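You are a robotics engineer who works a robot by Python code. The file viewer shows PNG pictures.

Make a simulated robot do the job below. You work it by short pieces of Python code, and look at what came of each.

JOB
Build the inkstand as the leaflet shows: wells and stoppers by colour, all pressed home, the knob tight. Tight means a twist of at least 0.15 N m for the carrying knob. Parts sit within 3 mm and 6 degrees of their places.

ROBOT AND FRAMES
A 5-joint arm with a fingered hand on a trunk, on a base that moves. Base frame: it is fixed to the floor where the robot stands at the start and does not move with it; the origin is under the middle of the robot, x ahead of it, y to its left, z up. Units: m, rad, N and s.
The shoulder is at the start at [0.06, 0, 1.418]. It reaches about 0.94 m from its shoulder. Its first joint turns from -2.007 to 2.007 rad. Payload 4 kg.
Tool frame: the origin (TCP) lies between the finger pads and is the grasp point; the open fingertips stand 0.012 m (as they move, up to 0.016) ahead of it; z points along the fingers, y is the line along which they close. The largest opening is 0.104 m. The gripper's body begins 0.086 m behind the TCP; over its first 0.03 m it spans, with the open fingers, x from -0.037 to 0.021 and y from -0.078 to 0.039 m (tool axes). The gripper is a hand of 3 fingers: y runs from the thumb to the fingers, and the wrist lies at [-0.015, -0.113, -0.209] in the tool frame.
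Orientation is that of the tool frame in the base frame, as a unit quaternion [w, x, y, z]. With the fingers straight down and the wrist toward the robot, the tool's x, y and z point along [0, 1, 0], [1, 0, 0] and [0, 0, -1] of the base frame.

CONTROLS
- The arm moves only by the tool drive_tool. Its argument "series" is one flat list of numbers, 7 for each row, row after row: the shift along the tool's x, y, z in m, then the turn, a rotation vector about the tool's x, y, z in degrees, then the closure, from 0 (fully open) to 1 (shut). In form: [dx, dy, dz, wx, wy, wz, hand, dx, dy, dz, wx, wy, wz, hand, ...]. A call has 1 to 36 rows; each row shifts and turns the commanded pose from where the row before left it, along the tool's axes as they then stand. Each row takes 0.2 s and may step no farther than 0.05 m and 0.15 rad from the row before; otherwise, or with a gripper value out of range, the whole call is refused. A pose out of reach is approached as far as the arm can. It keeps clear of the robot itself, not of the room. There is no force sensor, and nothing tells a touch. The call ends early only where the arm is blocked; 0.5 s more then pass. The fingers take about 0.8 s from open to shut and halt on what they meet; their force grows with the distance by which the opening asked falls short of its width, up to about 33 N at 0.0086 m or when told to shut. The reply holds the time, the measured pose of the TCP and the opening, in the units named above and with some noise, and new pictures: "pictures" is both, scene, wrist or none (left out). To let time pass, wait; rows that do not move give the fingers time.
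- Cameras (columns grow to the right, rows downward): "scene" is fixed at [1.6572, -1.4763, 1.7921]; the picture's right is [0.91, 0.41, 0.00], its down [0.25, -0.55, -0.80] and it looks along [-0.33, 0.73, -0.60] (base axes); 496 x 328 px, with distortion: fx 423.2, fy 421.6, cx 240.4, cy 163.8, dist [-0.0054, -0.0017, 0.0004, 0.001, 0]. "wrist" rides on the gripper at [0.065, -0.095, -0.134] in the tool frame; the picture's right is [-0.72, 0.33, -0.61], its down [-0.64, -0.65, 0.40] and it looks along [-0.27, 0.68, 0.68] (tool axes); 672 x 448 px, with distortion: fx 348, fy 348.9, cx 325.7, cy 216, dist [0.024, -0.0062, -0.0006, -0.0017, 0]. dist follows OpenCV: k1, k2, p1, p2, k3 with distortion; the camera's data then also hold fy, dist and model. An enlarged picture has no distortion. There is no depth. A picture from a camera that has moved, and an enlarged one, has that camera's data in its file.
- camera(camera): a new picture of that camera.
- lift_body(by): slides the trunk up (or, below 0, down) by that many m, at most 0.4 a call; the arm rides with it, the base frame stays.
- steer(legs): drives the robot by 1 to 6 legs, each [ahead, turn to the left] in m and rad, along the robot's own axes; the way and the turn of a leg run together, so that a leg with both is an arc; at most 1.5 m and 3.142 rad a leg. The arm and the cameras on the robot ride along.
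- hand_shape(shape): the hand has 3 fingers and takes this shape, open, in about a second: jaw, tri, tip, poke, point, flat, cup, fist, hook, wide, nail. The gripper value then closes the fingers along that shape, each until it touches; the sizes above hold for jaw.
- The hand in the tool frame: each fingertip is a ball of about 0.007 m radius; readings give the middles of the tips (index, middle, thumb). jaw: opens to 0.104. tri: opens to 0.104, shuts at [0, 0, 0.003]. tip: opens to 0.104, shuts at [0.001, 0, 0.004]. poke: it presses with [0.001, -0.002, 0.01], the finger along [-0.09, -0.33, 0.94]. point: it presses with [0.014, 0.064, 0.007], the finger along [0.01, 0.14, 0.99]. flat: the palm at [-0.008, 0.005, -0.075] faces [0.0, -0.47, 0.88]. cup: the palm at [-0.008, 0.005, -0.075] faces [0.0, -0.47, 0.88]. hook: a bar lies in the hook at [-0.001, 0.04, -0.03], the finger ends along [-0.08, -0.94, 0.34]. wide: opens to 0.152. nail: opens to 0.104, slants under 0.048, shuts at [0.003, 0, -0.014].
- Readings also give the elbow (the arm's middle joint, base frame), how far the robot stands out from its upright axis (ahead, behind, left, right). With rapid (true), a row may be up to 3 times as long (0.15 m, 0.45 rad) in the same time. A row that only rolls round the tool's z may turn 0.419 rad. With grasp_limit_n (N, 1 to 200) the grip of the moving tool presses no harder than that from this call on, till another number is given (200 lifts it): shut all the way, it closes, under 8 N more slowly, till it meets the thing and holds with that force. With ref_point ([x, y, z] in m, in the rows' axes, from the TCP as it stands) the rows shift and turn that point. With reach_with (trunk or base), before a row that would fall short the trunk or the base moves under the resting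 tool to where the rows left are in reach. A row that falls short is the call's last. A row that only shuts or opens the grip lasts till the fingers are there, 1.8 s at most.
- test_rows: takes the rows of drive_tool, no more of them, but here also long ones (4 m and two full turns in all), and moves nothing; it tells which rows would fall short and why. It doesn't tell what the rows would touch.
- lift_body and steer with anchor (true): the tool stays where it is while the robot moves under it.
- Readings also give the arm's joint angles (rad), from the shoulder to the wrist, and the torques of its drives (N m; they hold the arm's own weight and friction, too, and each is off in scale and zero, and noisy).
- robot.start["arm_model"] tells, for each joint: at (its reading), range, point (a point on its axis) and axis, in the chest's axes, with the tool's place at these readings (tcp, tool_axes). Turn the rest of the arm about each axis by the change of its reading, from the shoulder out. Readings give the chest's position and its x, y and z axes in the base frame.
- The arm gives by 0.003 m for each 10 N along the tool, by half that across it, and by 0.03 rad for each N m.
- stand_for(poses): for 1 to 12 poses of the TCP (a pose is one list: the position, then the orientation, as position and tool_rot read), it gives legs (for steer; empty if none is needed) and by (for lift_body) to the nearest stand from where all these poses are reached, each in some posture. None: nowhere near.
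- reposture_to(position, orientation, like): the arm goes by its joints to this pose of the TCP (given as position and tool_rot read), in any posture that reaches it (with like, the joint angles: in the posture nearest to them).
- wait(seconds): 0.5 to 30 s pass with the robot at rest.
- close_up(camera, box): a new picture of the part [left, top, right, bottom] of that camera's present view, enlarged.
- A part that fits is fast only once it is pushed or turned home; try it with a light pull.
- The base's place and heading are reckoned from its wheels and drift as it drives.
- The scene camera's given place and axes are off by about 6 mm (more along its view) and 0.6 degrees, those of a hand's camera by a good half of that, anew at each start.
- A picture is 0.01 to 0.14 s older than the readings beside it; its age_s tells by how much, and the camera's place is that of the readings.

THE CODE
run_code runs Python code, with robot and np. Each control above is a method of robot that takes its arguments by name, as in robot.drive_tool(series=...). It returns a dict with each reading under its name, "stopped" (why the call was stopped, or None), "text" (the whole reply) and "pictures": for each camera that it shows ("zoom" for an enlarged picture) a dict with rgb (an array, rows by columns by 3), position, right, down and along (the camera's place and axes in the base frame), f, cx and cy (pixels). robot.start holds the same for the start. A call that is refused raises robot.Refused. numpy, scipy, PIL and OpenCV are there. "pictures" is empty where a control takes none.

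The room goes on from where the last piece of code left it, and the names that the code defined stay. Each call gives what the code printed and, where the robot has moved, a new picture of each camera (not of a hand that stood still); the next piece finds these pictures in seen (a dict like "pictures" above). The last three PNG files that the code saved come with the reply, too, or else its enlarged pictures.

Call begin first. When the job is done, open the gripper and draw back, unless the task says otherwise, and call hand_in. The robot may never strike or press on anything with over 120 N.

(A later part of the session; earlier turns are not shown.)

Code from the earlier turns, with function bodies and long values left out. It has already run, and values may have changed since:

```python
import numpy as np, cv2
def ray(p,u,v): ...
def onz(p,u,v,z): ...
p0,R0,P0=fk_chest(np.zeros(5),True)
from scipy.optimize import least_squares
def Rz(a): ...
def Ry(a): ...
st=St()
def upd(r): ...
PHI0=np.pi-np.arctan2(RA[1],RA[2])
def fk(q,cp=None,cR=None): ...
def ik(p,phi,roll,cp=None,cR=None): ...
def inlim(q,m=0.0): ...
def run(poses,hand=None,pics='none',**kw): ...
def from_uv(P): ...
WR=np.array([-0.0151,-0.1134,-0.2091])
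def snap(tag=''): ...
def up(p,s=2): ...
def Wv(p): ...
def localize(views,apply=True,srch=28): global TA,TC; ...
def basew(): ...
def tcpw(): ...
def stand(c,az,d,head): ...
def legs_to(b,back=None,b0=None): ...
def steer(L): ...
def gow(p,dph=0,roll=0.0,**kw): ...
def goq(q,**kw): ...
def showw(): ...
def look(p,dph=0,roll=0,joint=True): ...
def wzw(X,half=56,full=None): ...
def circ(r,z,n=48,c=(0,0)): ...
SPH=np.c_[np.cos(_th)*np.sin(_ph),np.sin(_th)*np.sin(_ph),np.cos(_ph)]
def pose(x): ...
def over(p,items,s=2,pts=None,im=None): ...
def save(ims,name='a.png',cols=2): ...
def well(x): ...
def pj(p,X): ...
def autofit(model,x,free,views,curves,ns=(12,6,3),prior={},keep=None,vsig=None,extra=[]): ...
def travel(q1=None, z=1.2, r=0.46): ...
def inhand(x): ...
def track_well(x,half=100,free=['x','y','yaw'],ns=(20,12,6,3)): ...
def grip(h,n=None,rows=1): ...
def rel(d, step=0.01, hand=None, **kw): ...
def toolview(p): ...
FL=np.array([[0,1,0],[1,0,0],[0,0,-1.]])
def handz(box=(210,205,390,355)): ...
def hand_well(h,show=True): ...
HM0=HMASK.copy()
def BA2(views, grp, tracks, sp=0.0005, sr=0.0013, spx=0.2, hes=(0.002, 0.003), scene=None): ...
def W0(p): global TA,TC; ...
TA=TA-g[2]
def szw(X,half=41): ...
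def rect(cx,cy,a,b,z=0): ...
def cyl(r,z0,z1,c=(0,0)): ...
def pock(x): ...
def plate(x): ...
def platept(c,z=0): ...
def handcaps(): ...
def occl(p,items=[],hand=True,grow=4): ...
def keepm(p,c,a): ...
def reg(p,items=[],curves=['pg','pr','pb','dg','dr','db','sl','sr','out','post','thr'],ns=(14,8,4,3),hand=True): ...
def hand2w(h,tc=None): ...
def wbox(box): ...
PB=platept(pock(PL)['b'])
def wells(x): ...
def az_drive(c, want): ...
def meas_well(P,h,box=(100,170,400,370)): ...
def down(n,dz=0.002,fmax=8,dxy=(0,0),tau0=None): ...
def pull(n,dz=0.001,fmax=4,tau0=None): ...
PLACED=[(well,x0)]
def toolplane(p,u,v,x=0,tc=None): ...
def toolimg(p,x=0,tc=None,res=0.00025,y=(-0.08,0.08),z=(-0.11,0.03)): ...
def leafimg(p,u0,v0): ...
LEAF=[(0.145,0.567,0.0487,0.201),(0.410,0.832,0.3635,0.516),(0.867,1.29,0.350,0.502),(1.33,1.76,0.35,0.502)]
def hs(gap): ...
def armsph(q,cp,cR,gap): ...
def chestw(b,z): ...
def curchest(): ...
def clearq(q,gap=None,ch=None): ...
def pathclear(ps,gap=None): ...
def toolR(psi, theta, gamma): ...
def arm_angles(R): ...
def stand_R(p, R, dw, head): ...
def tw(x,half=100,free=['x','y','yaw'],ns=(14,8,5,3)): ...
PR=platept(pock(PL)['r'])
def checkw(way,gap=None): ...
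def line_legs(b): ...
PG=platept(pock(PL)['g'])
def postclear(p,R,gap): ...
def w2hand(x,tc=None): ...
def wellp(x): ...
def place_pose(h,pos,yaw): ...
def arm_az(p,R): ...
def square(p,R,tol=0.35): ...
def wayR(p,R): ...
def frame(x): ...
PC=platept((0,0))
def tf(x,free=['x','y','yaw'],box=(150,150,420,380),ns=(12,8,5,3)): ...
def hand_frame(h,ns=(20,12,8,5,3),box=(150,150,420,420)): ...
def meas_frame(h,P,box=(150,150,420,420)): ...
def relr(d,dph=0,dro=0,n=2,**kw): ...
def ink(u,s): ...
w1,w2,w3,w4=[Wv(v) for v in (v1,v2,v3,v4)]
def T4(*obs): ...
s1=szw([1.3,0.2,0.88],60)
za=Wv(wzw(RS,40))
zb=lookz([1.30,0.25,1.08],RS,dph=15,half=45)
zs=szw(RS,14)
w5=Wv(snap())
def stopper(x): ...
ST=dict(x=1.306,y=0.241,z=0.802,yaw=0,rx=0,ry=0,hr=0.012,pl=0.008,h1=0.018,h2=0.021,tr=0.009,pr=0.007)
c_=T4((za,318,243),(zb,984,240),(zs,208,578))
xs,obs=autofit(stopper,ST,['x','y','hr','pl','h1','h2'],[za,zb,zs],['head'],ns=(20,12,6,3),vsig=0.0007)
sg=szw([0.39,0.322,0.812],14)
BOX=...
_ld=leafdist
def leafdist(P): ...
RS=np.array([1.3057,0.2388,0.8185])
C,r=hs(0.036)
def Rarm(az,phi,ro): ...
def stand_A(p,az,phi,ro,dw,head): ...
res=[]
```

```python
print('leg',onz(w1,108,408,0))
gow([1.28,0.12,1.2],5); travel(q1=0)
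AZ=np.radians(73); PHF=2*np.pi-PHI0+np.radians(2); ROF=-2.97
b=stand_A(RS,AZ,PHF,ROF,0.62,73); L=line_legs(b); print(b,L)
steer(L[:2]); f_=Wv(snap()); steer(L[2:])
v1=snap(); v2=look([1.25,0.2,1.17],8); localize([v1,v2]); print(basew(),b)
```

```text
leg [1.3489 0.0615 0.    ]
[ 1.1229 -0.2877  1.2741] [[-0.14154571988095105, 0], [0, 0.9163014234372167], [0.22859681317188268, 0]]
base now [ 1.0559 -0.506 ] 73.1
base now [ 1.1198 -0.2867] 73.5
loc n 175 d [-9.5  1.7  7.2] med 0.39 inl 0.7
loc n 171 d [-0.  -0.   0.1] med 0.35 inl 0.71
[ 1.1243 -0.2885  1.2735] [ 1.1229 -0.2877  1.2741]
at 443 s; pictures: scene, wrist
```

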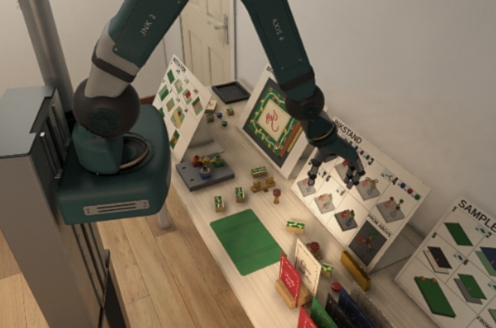

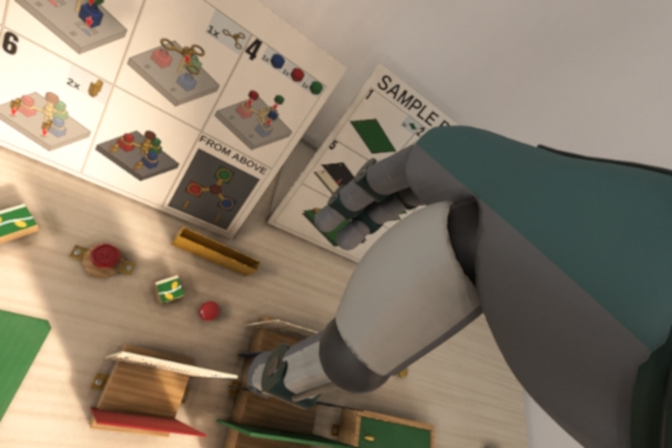

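```python
def pathj(qb,qa=None,gap=None):
    qa=st.q if qa is None else qa; c=np.array([clearq(qa+(qb-qa)*s,gap) for s in np.linspace(0,1,30)]); return c[:,0].min(),c[:,2].min()
DPF=np.degrees(PHF-PHI0)
za=Wv(wzw(RS,45)); w5=Wv(v2)
qb=ik(from_uv([1.29,0.19,1.22])[0],PHF,ROF); print(qb,pathj(qb)); assert inlim(qb) and pathj(qb)[0]>0.05
goq(qb,hand=0.675); upd(robot.lift_body(by=-0.14)); showw()
w6=Wv(snap()); zb=Wv(wzw(RS,45))
ps,c=checkw([([RS[0]-0.03,RS[1]+0.01,1.02],DPF,ROF)]); assert c[0]>0.02; run(ps); upd(robot.wait(seconds=0.5)); w7=Wv(snap()); zc=Wv(wzw(RS,50))
def boxdraw(p,s=1):
    im=up(p,s)
    for lo,hi in BOX:
        V=np.array([[x,y,z] for x in(lo[0],hi[0]) for y in(lo[1],hi[1]) for z in(lo[2],hi[2])])
        if ((V-p['position'])@p['along']).min()<0.02: continue
        uv=np.clip(pj(p,V)*s,-5000,5000)
        for i in range(8):
            for k in (1,2,4):
                if not i&k: cv2.line(im,tuple(uv[i].astype(int).tolist()),tuple(uv[i|k].astype(int).tolist()),(0,255,255),1,cv2.LINE_AA)
    return im
save([boxdraw(w) for w in (w5,w6,w7)]+[zc['rgb']])
```

```text
[-0.0031  0.8219  1.4432  1.5571 -2.97  ] (np.float64(0.16834182447503324), np.float64(0.32310352006712584))
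tcp [1.289  0.1897 1.0815] yaw_y -114.44 z [ 0.0869 -0.0788 -0.9931] q [-0.005  0.827  1.433  1.571 -2.967] gap 0.0349 tau [  0.21 -19.96  -7.94   0.85   0.06] chest z 1.279
clear [0.0703 0.2044]
at 453 s; pictures: scene, wrist, a.png
```

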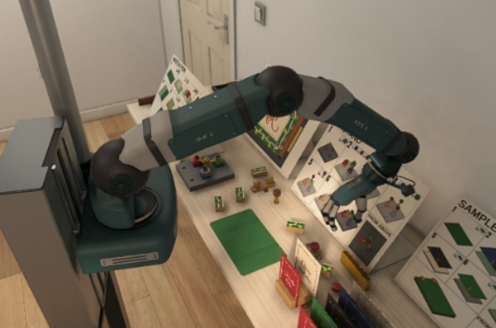

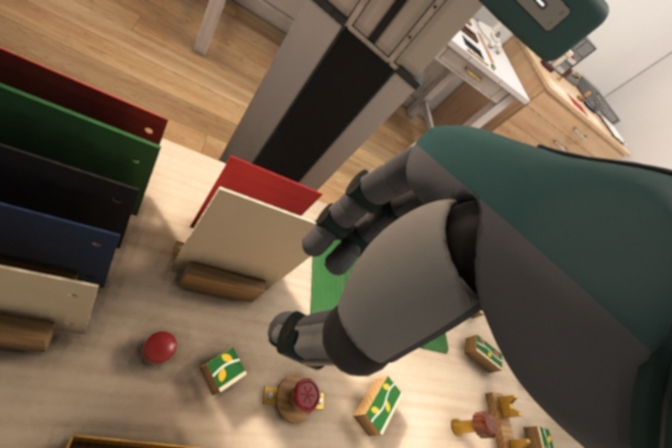

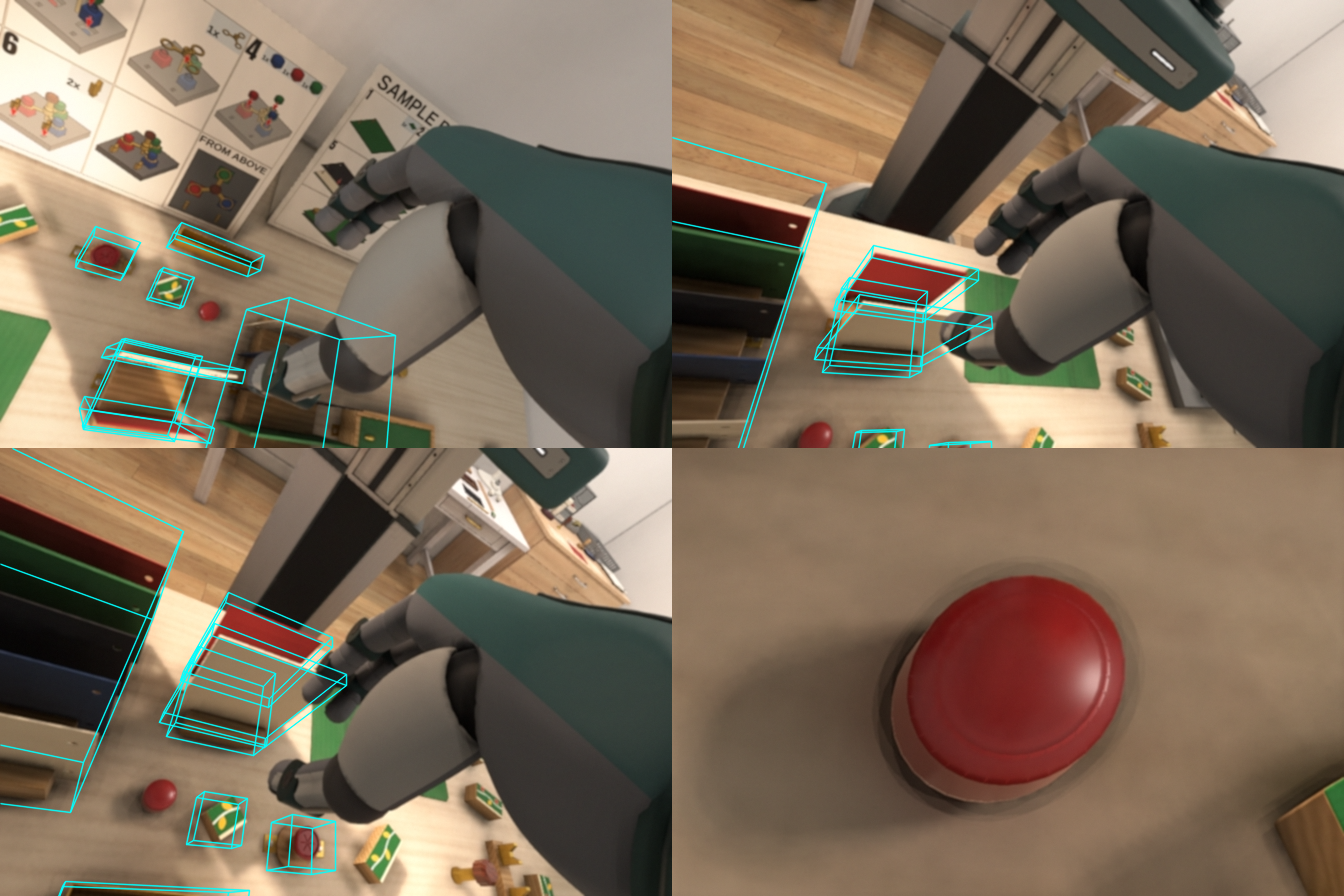

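```python
c_=T4((zc,1017,680),(w5,210,310)); print(c_)
xs=dict(ST,x=c_[0][0],y=c_[0][1],z=0.802)
xs,obs=autofit(stopper,xs,['x','y'],[za,zc],['rim'],ns=(30,15,6,3),vsig=0.0007)
xs2,obs=autofit(stopper,xs,['x','y','z'],[za,zc],['rim'],ns=(6,3),vsig=0.0007)
save([over(p,[(stopper,xs)],1) for p in (za,zc)])
TIP26=np.array([[0.006,0.0175,0.004],[-0.011,0.0165,0.004],[0,-0.0195,0.003]])
for dp in (-2,0,2):
    q=ik(from_uv([xs['x'],xs['y'],0.8185])[0],2*np.pi-PHI0+np.radians(dp),ROF); R=Rz(-TA)@fk(q)[1]; print(dp,(TIP26@R.T)[:,2]*1000,clearq(q,0.035),q)
```

```text
(array([1.3052, 0.239 , 0.8188]), array([0.4, 0.4]))
x=1305.33(0.50) y=238.48(0.50) | n 139 med mm 0.04
  offs [[-0.3, 0.8, 0.1], [0.3, -0.8, 0.4]]
x=1305.38(0.51) y=238.49(0.50) z=801.23(0.82) | n 139 med mm 0.03
  offs [[-0.4, 0.7, -0.1], [0.4, -0.7, 0.1]]
-2 [-4.12   -5.7426 -2.1694] (np.float64(0.007049815710433187), 15, np.float64(0.0013799328043397896)) [-0.0043  1.4932  0.915   1.3443 -2.97  ]
0 [-3.4876 -5.2267 -2.8446] (np.float64(0.008430786385059107), 15, np.float64(0.0021881106923686833)) [-0.0043  1.5316  0.8424  1.4133 -2.97  ]
2 [-2.8509 -4.7045 -3.5163] (np.float64(0.009910267509232169), 15, np.float64(0.0030027722180858696)) [-0.0043  1.575   0.761   1.4863 -2.97  ]
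at 453 s; pictures: a.png
```

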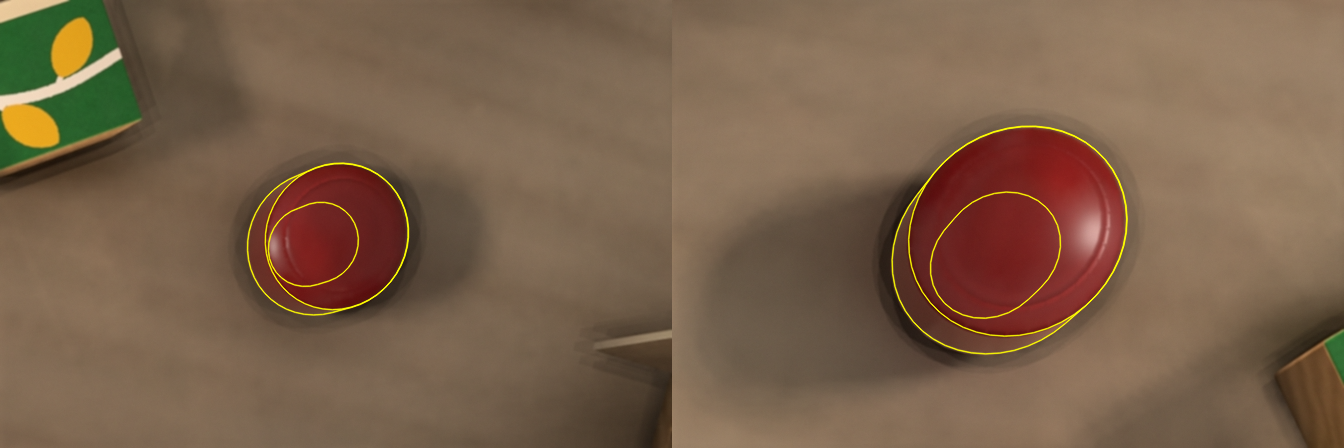

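```python
def ts(x,half=60,ns=(25,12,6,3),curves=['rim']):
    z=Wv(wzw([x['x'],x['y'],x['z']+0.015],half)); z['m']=occl(z,[],True,0); x,_=autofit(stopper,x,['x','y'],[z],curves,ns=ns,keep=keepm); return x,z
GC=np.array([-0.0015,-0.0005,0.0035])
def pick_stopper_approach(x,dph,ro,zs=(0.05,0.02,0.0),minc=0.007):
    ims=[]
    for i,dz in enumerate(zs):
        c=np.array([x['x'],x['y'],x['z']+0.013]); R=Rz(-TA)@fk(ik(from_uv(c)[0],PHI0+np.radians(dph),ro))[1]; tg=c-R@GC+[0,0,dz]
        ps,cl=checkw([(tg,dph,ro)]); assert cl[0]>minc
        if i==0: run(ps)
        else: rel(tg-tcpw()[0],0.006)
        upd(robot.wait(seconds=0.5)); x,z=ts(x); c=np.array([x['x'],x['y'],x['z']+0.013]); p,R=tcpw(); e=c-(p+R@GC); print('off mm',(e*1000).round(1),'tau',st.tau); ims.append(over(z,[(stopper,x)],1))
        if np.hypot(*e[:2])>0.005: break
    return x,e,ims
xs['z']=0.8017
ps,cl=checkw([([xs['x'],xs['y']+0.004,0.99],DPF,ROF),([xs['x'],xs['y']+0.003,0.90],DPF,ROF)]); assert cl[0]>0.009; run(ps)
xs,e,ims=pick_stopper_approach(xs,DPF,ROF); ims.append(szw([1.30,0.24,0.87],50)['rgb']); save(ims)
```

```text
clear [0.0197 0.0845]
clear [0.0159 0.0529]
x=1308.11(0.05) y=238.69(0.06) | n 53 med mm 0.03
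off mm [  2.    0.  -51.8] tau [  0.02 -24.28  -7.27   0.83   0.09]
clear [0.0151 0.0229]
x=1307.28(0.06) y=238.13(0.06) | n 56 med mm 0.04
off mm [  0.4  -1.3 -19.2] tau [  0.65 -23.97  -7.37   0.94   0.06]
clear [0.0089 0.0029]
x=1307.01(0.06) y=239.01(0.08) | n 40 med mm 0.03
off mm [1.5 1.9 0.5] tau [ -0.02 -24.07  -6.96   0.84   0.09]
at 460 s; pictures: scene, wrist, a.png
```

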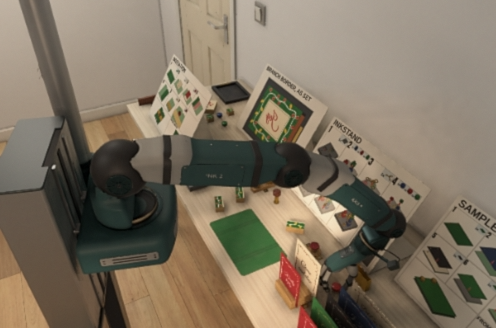

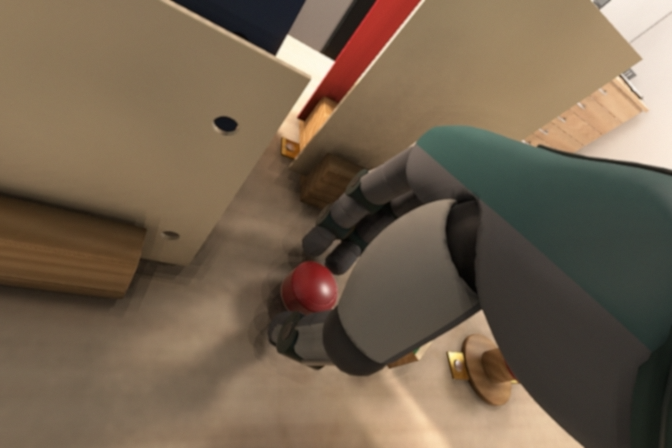

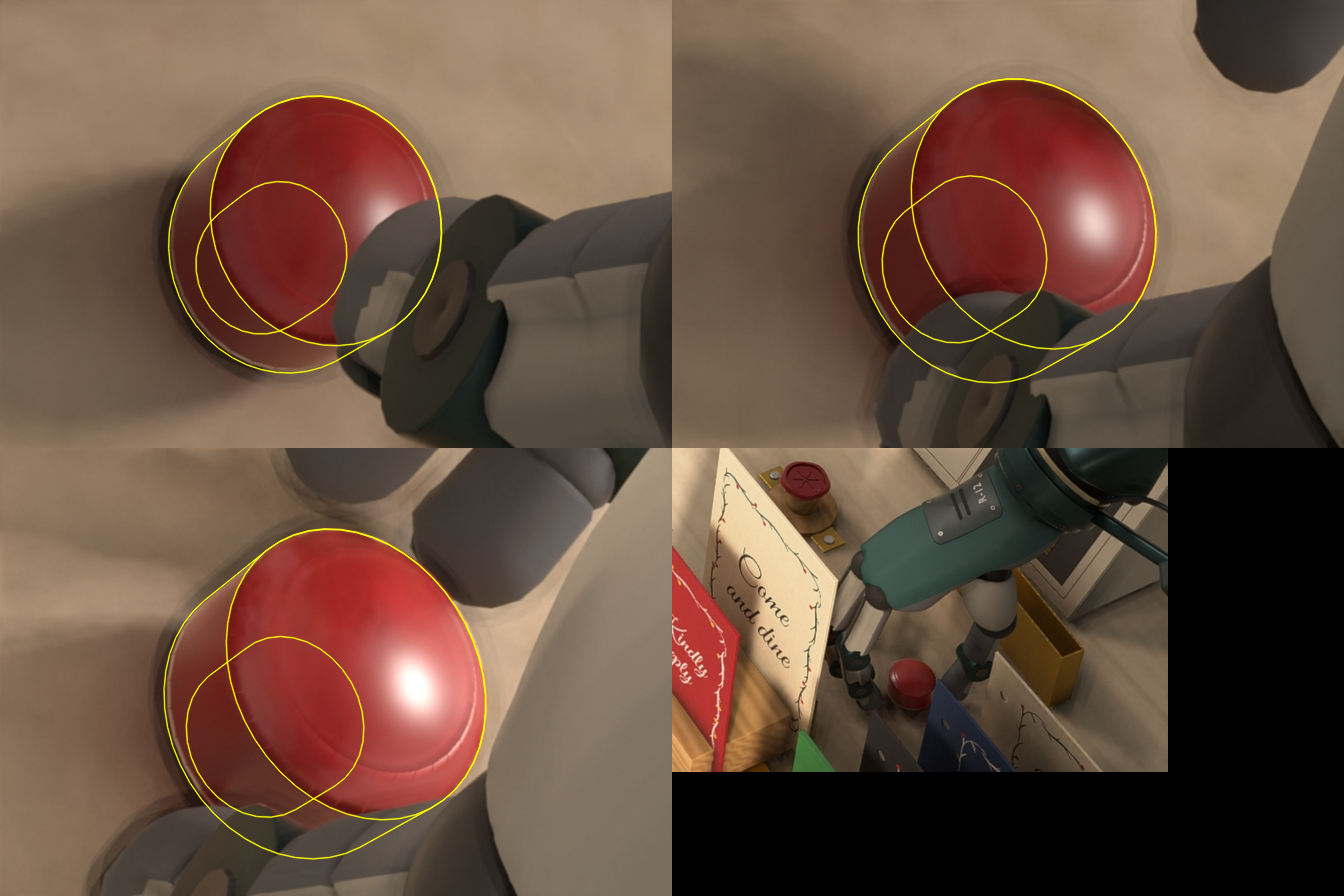

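```python
rel(e*[1,1,0.5]); upd(robot.wait(seconds=0.5)); xs,z=ts(xs); p,R=tcpw(); print((np.array([xs['x'],xs['y'],xs['z']+0.013])-p-R@GC)*1000)
hs_=w2hand(xs); print(hs_)
grip(1.0,10); print(st.gap,st.tips.ravel())
rel([0,0.001,0.025],0.008); upd(robot.wait(seconds=0.7))
def hand_stop(h,ns=(25,14,8,4),free=['x','y','z','rx','ry']):
    p=handz((250,240,376,324)); m=occl(Wv(p),[],True,0); tv=toolview(p); tv['m']=m
    h,obs=autofit(stopper,h,free,[tv],['rim','head'],ns=ns,keep=keepm,prior=dict(z=0.001,rx=0.05,ry=0.05))
    im=over(tv,[(stopper,h)],1,np.vstack([o[2] for o in obs])); return h,im
hs_,im=hand_stop(hs_); save([im,szw(tcpw()[0],20)['rgb']]); print(st.gap,st.tips.ravel())
```

```text
x=1306.31(0.09) y=238.30(0.15) | n 22 med mm 0.07
[-3.6639 -1.653   0.5524]
{'x': np.float64(0.0022094995875974587), 'y': np.float64(-0.005446528701525203), 'z': np.float64(-0.01567306550554122), 'yaw': np.float64(2.0053346331405457), 'rx': np.float64(-0.10703823069108784), 'ry': np.float64(0.026974572380149938), 'hr': 0.013, 'pl': 0.007, 'h1': 0.0185, 'h2': 0.0212, 'tr': 0.0095, 'pr': 0.0073}
0.0183 [ 0.0067  0.0154  0.0038 -0.0122  0.0158  0.0038 -0.0005 -0.0183  0.0036]
x=-0.68(0.72) y=-5.02(0.37) z=-15.59(1.00) rx=-3.38(0.78) ry=1.52(1.34) | n 34 med mm 0.04
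0.0178 [ 0.0067  0.0154  0.0038 -0.0122  0.0158  0.0038 -0.0005 -0.0185  0.0027]
at 464 s; pictures: scene, wrist, a.png
```

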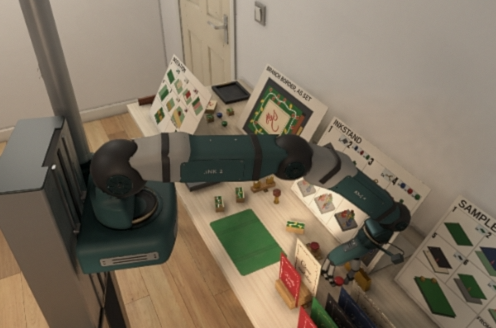

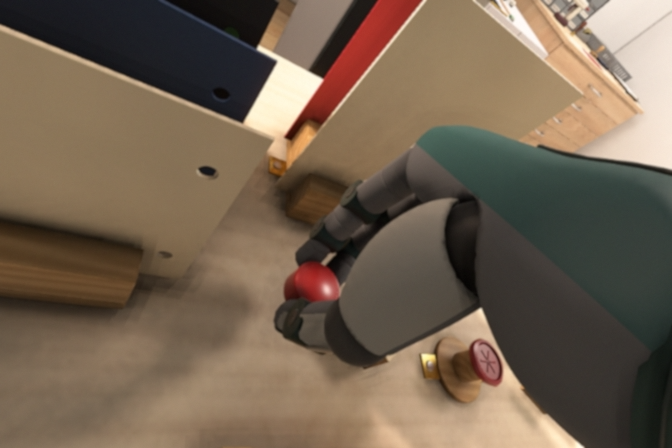

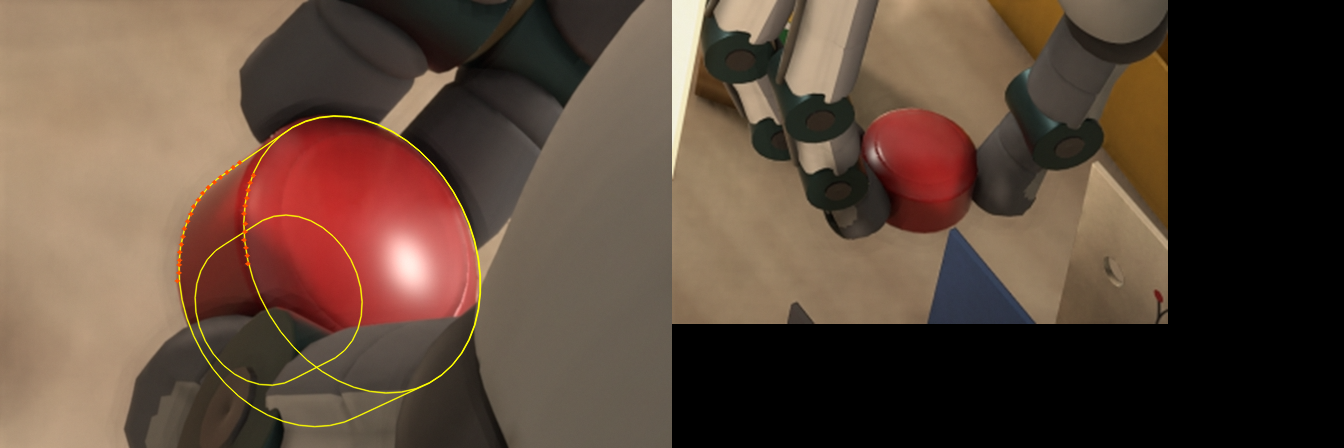

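```python
p,R=tcpw()
ps,cl=checkw([([p[0],p[1]+0.004,0.90],DPF,ROF),([p[0]-0.003,p[1]+0.006,1.0],DPF,ROF),([1.29,0.19,1.08],DPF,ROF)]); assert cl[0]>0.009; run(ps)
upd(robot.lift_body(by=0.14))
qb=ik(from_uv([1.26,0.15,1.2])[0],PHI0,0); print(pathj(qb)); assert pathj(qb)[0]>0.05; goq(qb); travel(q1=0)
def occl_t(p):
    m=np.zeros(p['rgb'].shape[:2],np.uint8); t,R=p['tcp']; tt=st.tips[2]
    for a,b,r in [(tt,tt+[0,-0.009,-0.018],0.0095),(tt+[0,-0.009,-0.018],np.array([0,-0.03+0.45*tt[1],-0.053]),0.0115),(np.array([0,-0.03+0.45*tt[1],-0.053]),np.array([0,-0.033,-0.085]),0.016)]:
        uv=pj({k:v for k,v in p.items() if k!='off'},np.vstack([SPH*r+a,SPH*r+b])@R.T+t); cv2.fillConvexPoly(m,cv2.convexHull(np.clip(uv,-2e4,2e4).astype(np.int32)),255)
    return m
def hand_stop(h,ns=(16,10,6,4),free=['x','y','z','rx','ry']):
    p=handz((250,240,376,324)); tv=toolview(p); tv['m']=occl_t(Wv(p))
    h,obs=autofit(stopper,h,free,[tv],['rim','head'],ns=ns,keep=keepm,prior=dict(z=0.001,rx=0.05,ry=0.05))
    im=over(tv,[(stopper,h)],1,np.vstack([o[2] for o in obs])); return h,im
hs_,im=hand_stop(hs_); save(im)
b=stand(PR,97,0.56,20); L=line_legs(b); print(L)
```

```text
clear [0.0265 0.0554]
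(np.float64(0.19405952475874363), np.float64(0.352058071934933))
x=-0.75(0.60) y=-5.22(0.33) z=-16.03(0.68) rx=-4.35(0.53) ry=3.63(0.69) | n 121 med mm 0.08
[[-0.013934382070759204, 0], [0, -0.9244554289516613], [-0.5001854385146315, 0]]
at 477 s; pictures: scene, wrist, a.png
```

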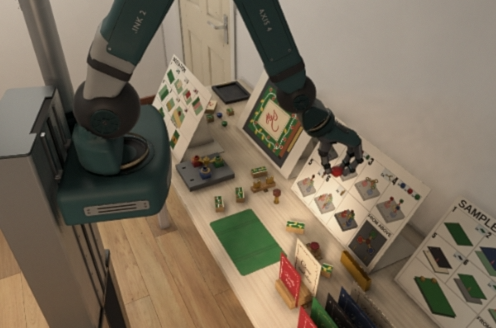

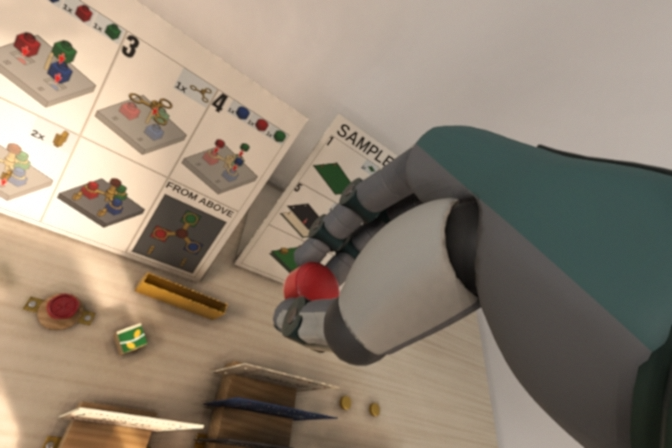

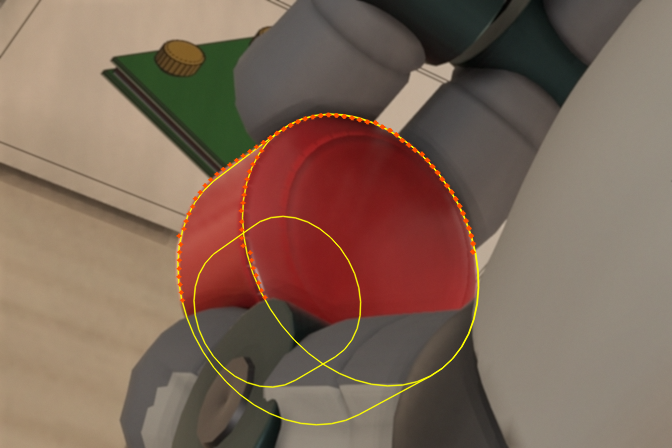

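```python
steer([[-0.2,0]]); L=legs_to(b,back=True); print(L); steer(L); travel(q1=-1.3)
HM3=HM0.copy(); cv2.fillPoly(HM3,[np.array([(270,300),(290,245),(330,200),(360,165),(420,130),(420,300),(340,400),(250,395),(265,345)])],0); HMASK=HM3
v1=snap(); v2=look([0.72,0.05,1.08],5); localize([v1,v2]); hs_,im=hand_stop(hs_)
# where the necks really are
vw=reg(wbox((20,160,300,360))); vsn=reg(szw(PC+[0,0,0.03],32))
NECK={}
for k,P_,i in (('b',PB,0),('r',PR,1),('g',PG,2)):
    x1,obs=autofit(well,PLACED[i][1],['x','y'],[vw,vsn],['bore'],ns=(5,3)); NECK[k]=np.array([x1['x'],x1['y'],x1['z']+x1['H']]); print(k,(NECK[k]-P_)*1000); PLACED[i]=(well,x1)
save([over(vw,PLACED,1),over(vsn,PLACED,1)])
```

```text
base now [ 1.0678 -0.4794] 73.2
[[0.0, -1.2931031746523445], [-0.4176857910866459, 0.0], [0.0, 0.36464774570068315]]
base now [ 0.6603 -0.4818] 20.9
loc n 318 d [2.4 1.2 5.2] med 0.3 inl 0.92
loc n 298 d [-0.   0.   0.1] med 0.29 inl 0.97
x=-0.55(0.62) y=-5.37(0.34) z=-15.48(0.71) rx=-5.38(0.54) ry=4.56(0.65) | n 120 med mm 0.08
  reg off [ 0.5 -0.8 -0. ] 181
  reg off [ 0.7 -0.1  1.6] 104
x=703.02(0.14) y=101.80(0.17) | n 21 med mm 0.17
b [ 0.0595 -0.291  35.3   ]
x=623.51(0.12) y=101.88(0.14) | n 25 med mm 0.18
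r [ 0.2047  0.2506 35.3   ]
x=662.75(0.16) y=171.04(0.17) | n 22 med mm 0.17
g [ 0.0082  0.1965 35.3   ]
at 493 s; pictures: scene, wrist, a.png
```

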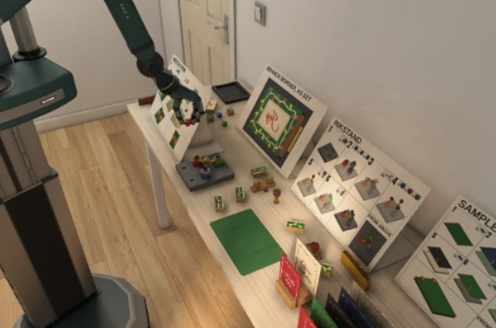

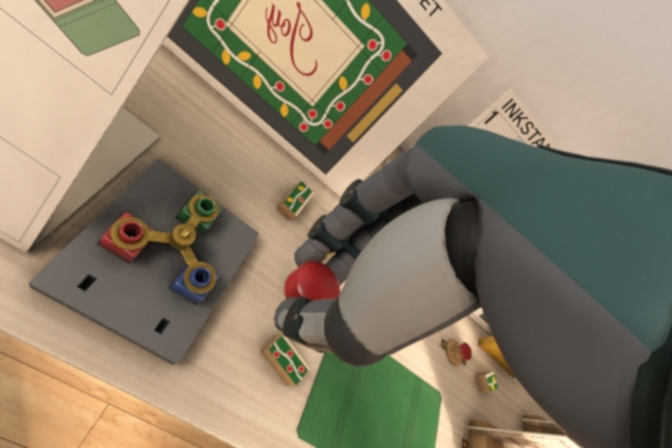

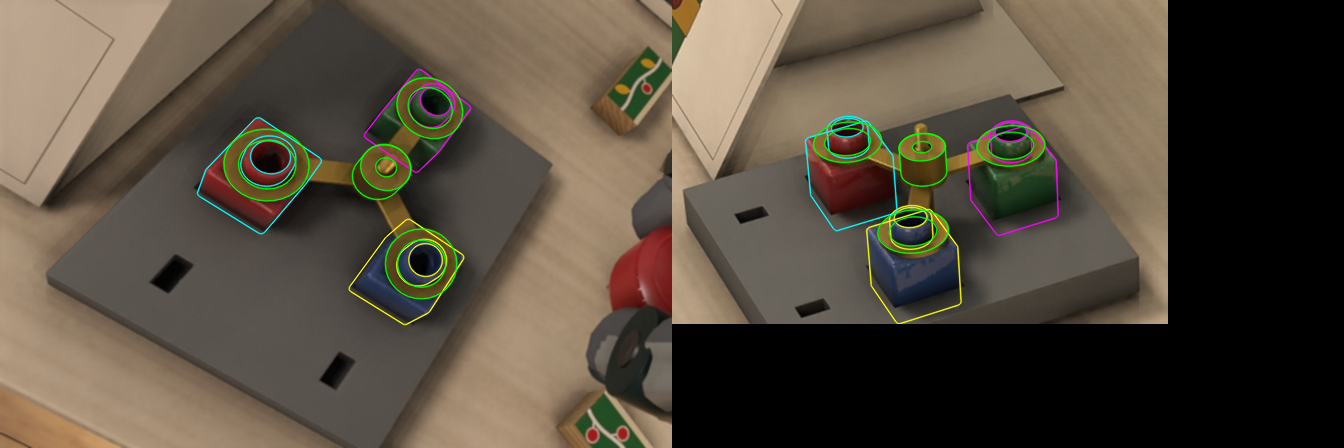

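```python
def level(h,pos):
    # phi, roll and tcp that stand the held part upright with its origin at pos
    Rh,th=pose(h); k=FL@Rh[:,2]
    s=least_squares(lambda v:(Rarm(0,v[0],v[1])@k)[:2],[PHI0,0]).x; p=np.array(pos,float)
    for _ in range(4):
        q=ik(from_uv(p)[0],*s); R=Rz(-TA)@fk(q)[1]; p=np.array(pos)-R@FL@th
    return (p,np.degrees(s[0]-PHI0),s[1]),R
def meas_stop(h,P,box=(120,200,420,400),half=20,free=['x','y','z','rx','ry']):
    h,_=hand_stop(h,ns=(12,6,4)); xw=hand2w(h)
    vw=reg(wbox(box),[(stopper,xw)]); v0=reg(szw(PC+[0,0,0.03],38),[(stopper,xw)])
    vz=wbox((250,240,376,324)); vz['off']=vw['off']; vz['m']=occl_t(vz)
    vsn=szw(P+[0,0,0.012],half); vsn['off']=v0['off']; vsn['ns']=0.8; vsn['sig']=0.15
    o=vw['off']; xw.update(x=xw['x']+o[0],y=xw['y']+o[1],z=xw['z']+o[2])
    e0=np.array([xw['x'],xw['y'],xw['z']])-P; print('wrist only',(e0*1000).round(2),'tilt',np.degrees([xw['rx'],xw['ry']]).round(1))
    xw,obs=autofit(stopper,xw,free,[vz,vsn],['rim','head'],ns=(12,8,5,3),keep=keepm,prior=dict(rx=0.03,ry=0.03))
    e=np.array([xw['x'],xw['y'],xw['z']])-P; print('REL mm',(e*1000).round(2))
    nk=(lambda x:dict(bore=('c',circ(0.00765,0))),dict(x=P[0],y=P[1],z=P[2],yaw=0,rx=0,ry=0))
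    save([over(vz,[(stopper,xw),nk],1),over(vsn,[(stopper,xw),nk],2)]); meas_stop.v=(vz,vsn); return h,xw,e
wy,R=level(hs_,NECK['r']+[0,0,0.012]); print(wy)
ps,cl=checkw([(wy[0]+[0.015,-0.02,0.06],*wy[1:]),(wy[0]+[0,0,0.03],*wy[1:]),wy]); assert cl[0]>0.012
run(ps); upd(robot.wait(seconds=0.5)); showw()
hs_,xw,e=meas_stop(hs_,NECK['r'])
```

```text
(array([0.6196, 0.1011, 0.8882]), np.float64(-4.852309588359766), np.float64(0.14094338175359347))
clear [0.0343 0.0735]
tcp [0.621  0.1011 0.8868] yaw_y 90.35 z [-0.0936  0.0719 -0.993 ] q [-1.335  1.422  1.557 -0.564  0.141] gap 0.0182 tau [  0.27 -21.84  -4.27  -1.08   0.02] chest z 1.4173
x=-0.70(0.70) y=-4.98(0.34) z=-14.98(0.78) rx=-4.73(0.50) ry=2.91(0.92) | n 102 med mm 0.05
  reg off [-0.2  0.4  1.4] 81
  reg off [ 0.9 -0.2  1.5] 89
wrist only [ 0.85  0.02 12.52] tilt [1.3 0.6]
x=625.01(0.10) y=100.29(0.12) z=872.22(0.07) rx=1.23(0.41) ry=0.42(0.34) | n 162 med mm 0.06
REL mm [ 1.5  -1.59 11.98]
at 495 s; pictures: scene, wrist, a.png
```

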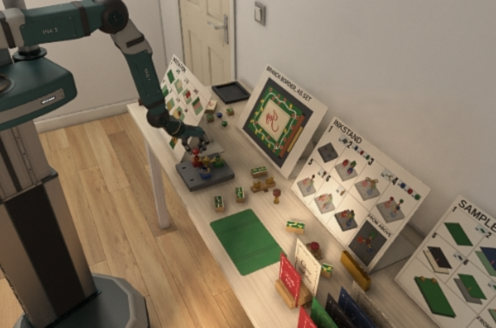

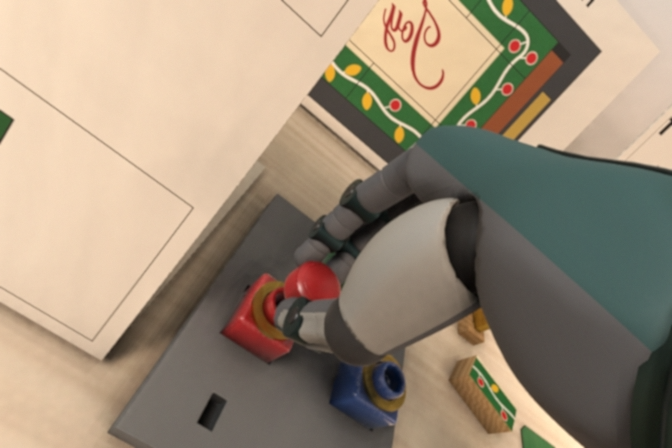

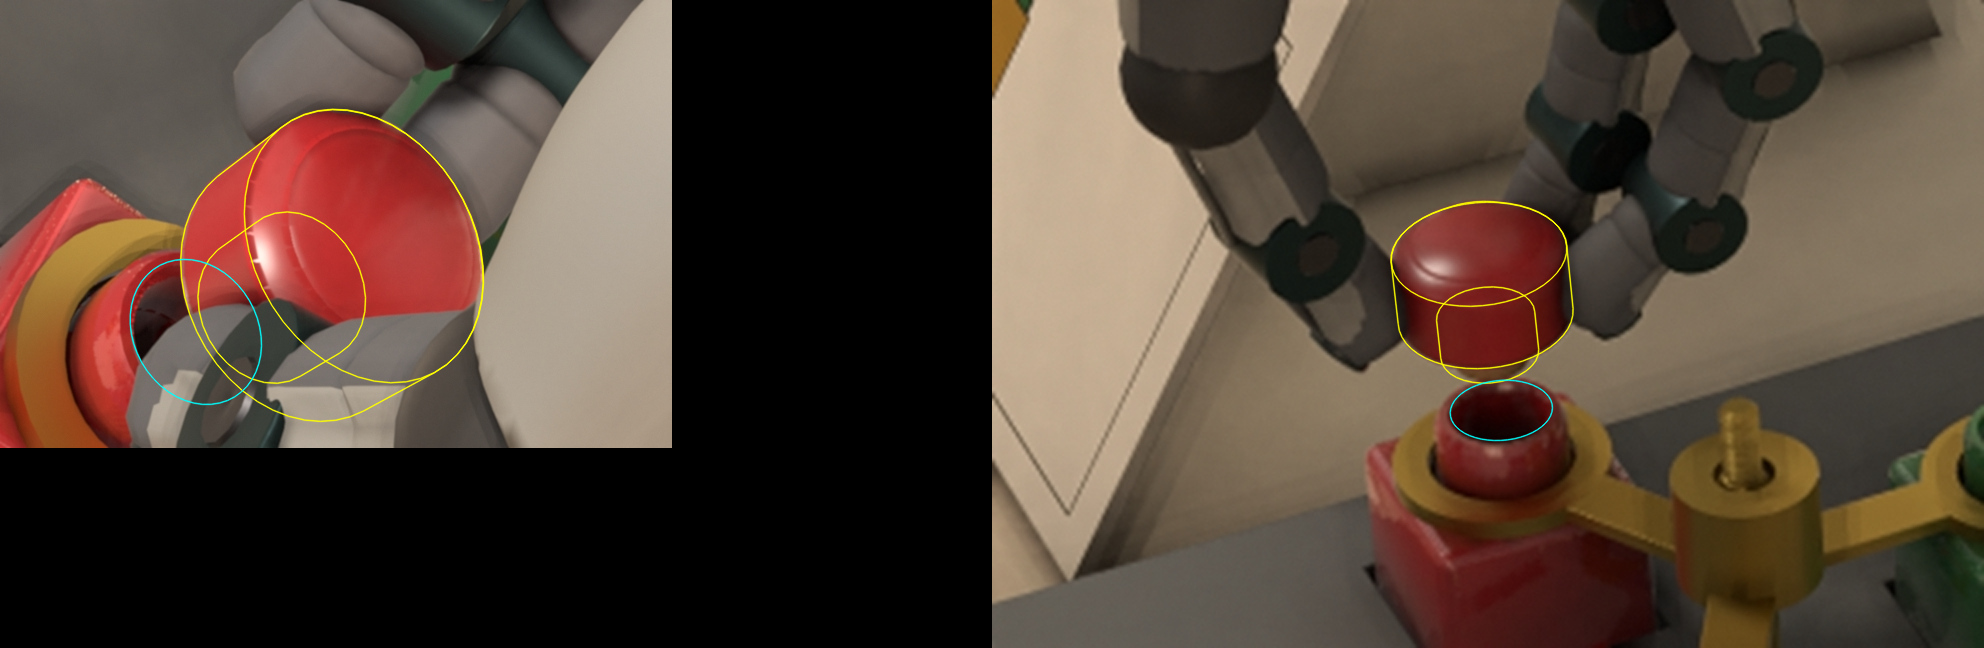

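```python
def servo_stop(h,e,xw,P,zt=0.0025,n=4,tol=0.0005):
    for k in range(n):
        relr([-e[0]*0.85,-e[1]*0.85,zt-e[2]],np.degrees(xw['rx'])*0.7 if k==0 else 0,0); upd(robot.wait(seconds=0.5))
        h,xw,e=meas_stop(h,P)
        if np.hypot(*e[:2])<tol: break
    return h,xw,e
hs_,xw,e=servo_stop(hs_,e,xw,NECK['r'])
```

```text
x=-1.48(0.70) y=-4.59(0.36) z=-14.31(0.81) rx=-3.87(0.59) ry=4.93(0.69) | n 104 med mm 0.08
  reg off [-1.2 -0.  -1.3] 76
  reg off [ 0.9 -0.2  1.5] 89
wrist only [-1.9   0.43  0.2 ] tilt [-1.5  1.4]
x=622.96(0.16) y=102.08(0.14) z=861.73(0.09) rx=-0.76(0.54) ry=-0.06(0.51) | n 108 med mm 0.13
REL mm [-0.55  0.21  1.48]
x=-1.99(0.53) y=-4.70(0.31) z=-13.64(0.61) rx=-3.90(0.54) ry=5.09(0.57) | n 123 med mm 0.07
  reg off [ 0.4 -0.5 -0.2] 78
  reg off [ 1.  -0.2  1.5] 89
wrist only [ 1.47 -0.93  3.22] tilt [-1.6  1.4]
x=623.91(0.10) y=102.08(0.12) z=863.91(0.07) rx=0.52(0.44) ry=0.35(0.35) | n 163 med mm 0.07
REL mm [0.4  0.21 3.66]
at 498 s; pictures: scene, wrist, a.png
```

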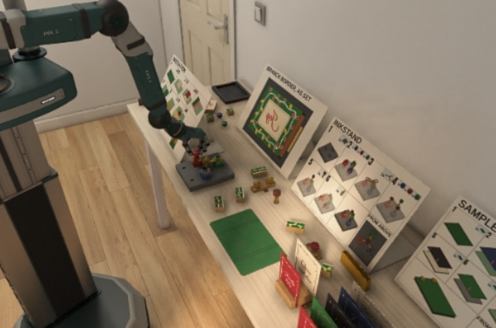

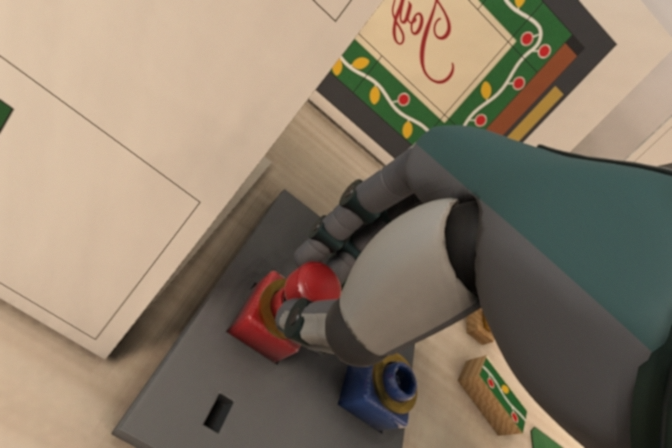

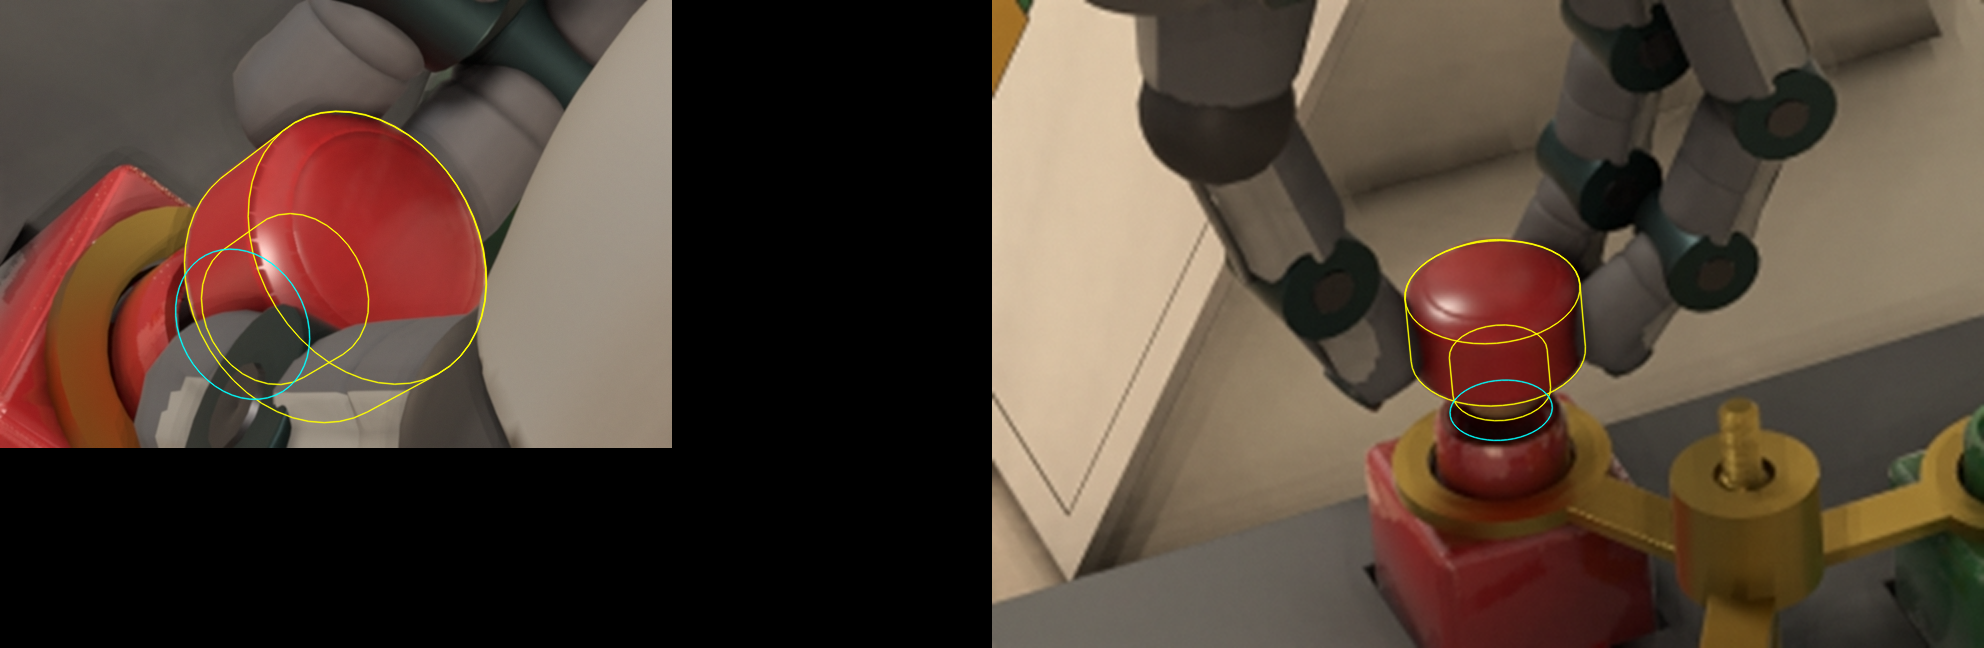

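```python
tau0=down(9,0.0015,fmax=5,dxy=(-0.0003,-0.0001)); upd(robot.wait(seconds=0.5))
hs_,xw,e=meas_stop(hs_,NECK['r'])
```

```text
cmd -1.5 got 0.4 F 0.5 tcp [619.5 101.5 878.2] dtau [-0.29  0.26 -0.41 -0.06  0.  ] gap 0.0184
cmd -3.0 got -1.5 F 0.9 tcp [618.4 103.5 876.3] dtau [-0.15  0.51  0.01  0.04 -0.01] gap 0.0184
cmd -4.5 got -1.9 F -0.1 tcp [617.9 101.4 875.9] dtau [-0.33 -0.05 -0.16 -0.1   0.02] gap 0.0181
cmd -6.0 got -4.8 F 1.2 tcp [618.9 102.8 873. ] dtau [-0.75  0.7  -0.13  0.05 -0.03] gap 0.0181
cmd -7.5 got -6.7 F 0.9 tcp [619.6 102.2 871.1] dtau [-0.47  0.53 -0.5  -0.03  0.04] gap 0.0181
cmd -9.0 got -8.3 F -0.4 tcp [619.9 101.1 869.5] dtau [ 0.11 -0.24 -0.46 -0.16  0.02] gap 0.0181
cmd -10.5 got -8.8 F 1.0 tcp [619.  101.5 869. ] dtau [-1.48  0.56 -0.66  0.    0.08] gap 0.0176
cmd -12.0 got -9.0 F 0.1 tcp [618.6 101.7 868.8] dtau [-0.43  0.06  0.65 -0.02  0.04] gap 0.0176
cmd -13.5 got -9.3 F 2.2 tcp [618.8 101.8 868.5] dtau [-0.22  1.24 -0.07  0.27 -0.02] gap 0.0176
x=-2.53(0.62) y=-4.64(0.34) z=-13.00(0.71) rx=-4.91(0.57) ry=6.56(0.63) | n 111 med mm 0.06
  reg off [0.1 0.7 1.2] 76
  reg off [ 0.9 -0.2  1.5] 87
wrist only [-1.25 -1.3  -4.11] tilt [-3.   0.4]
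x=622.90(0.10) y=101.36(0.12) z=853.28(0.08) rx=-0.99(0.44) ry=-0.53(0.34) | n 157 med mm 0.07
REL mm [-0.61 -0.51 -6.97]
at 503 s; pictures: scene, wrist, a.png
```

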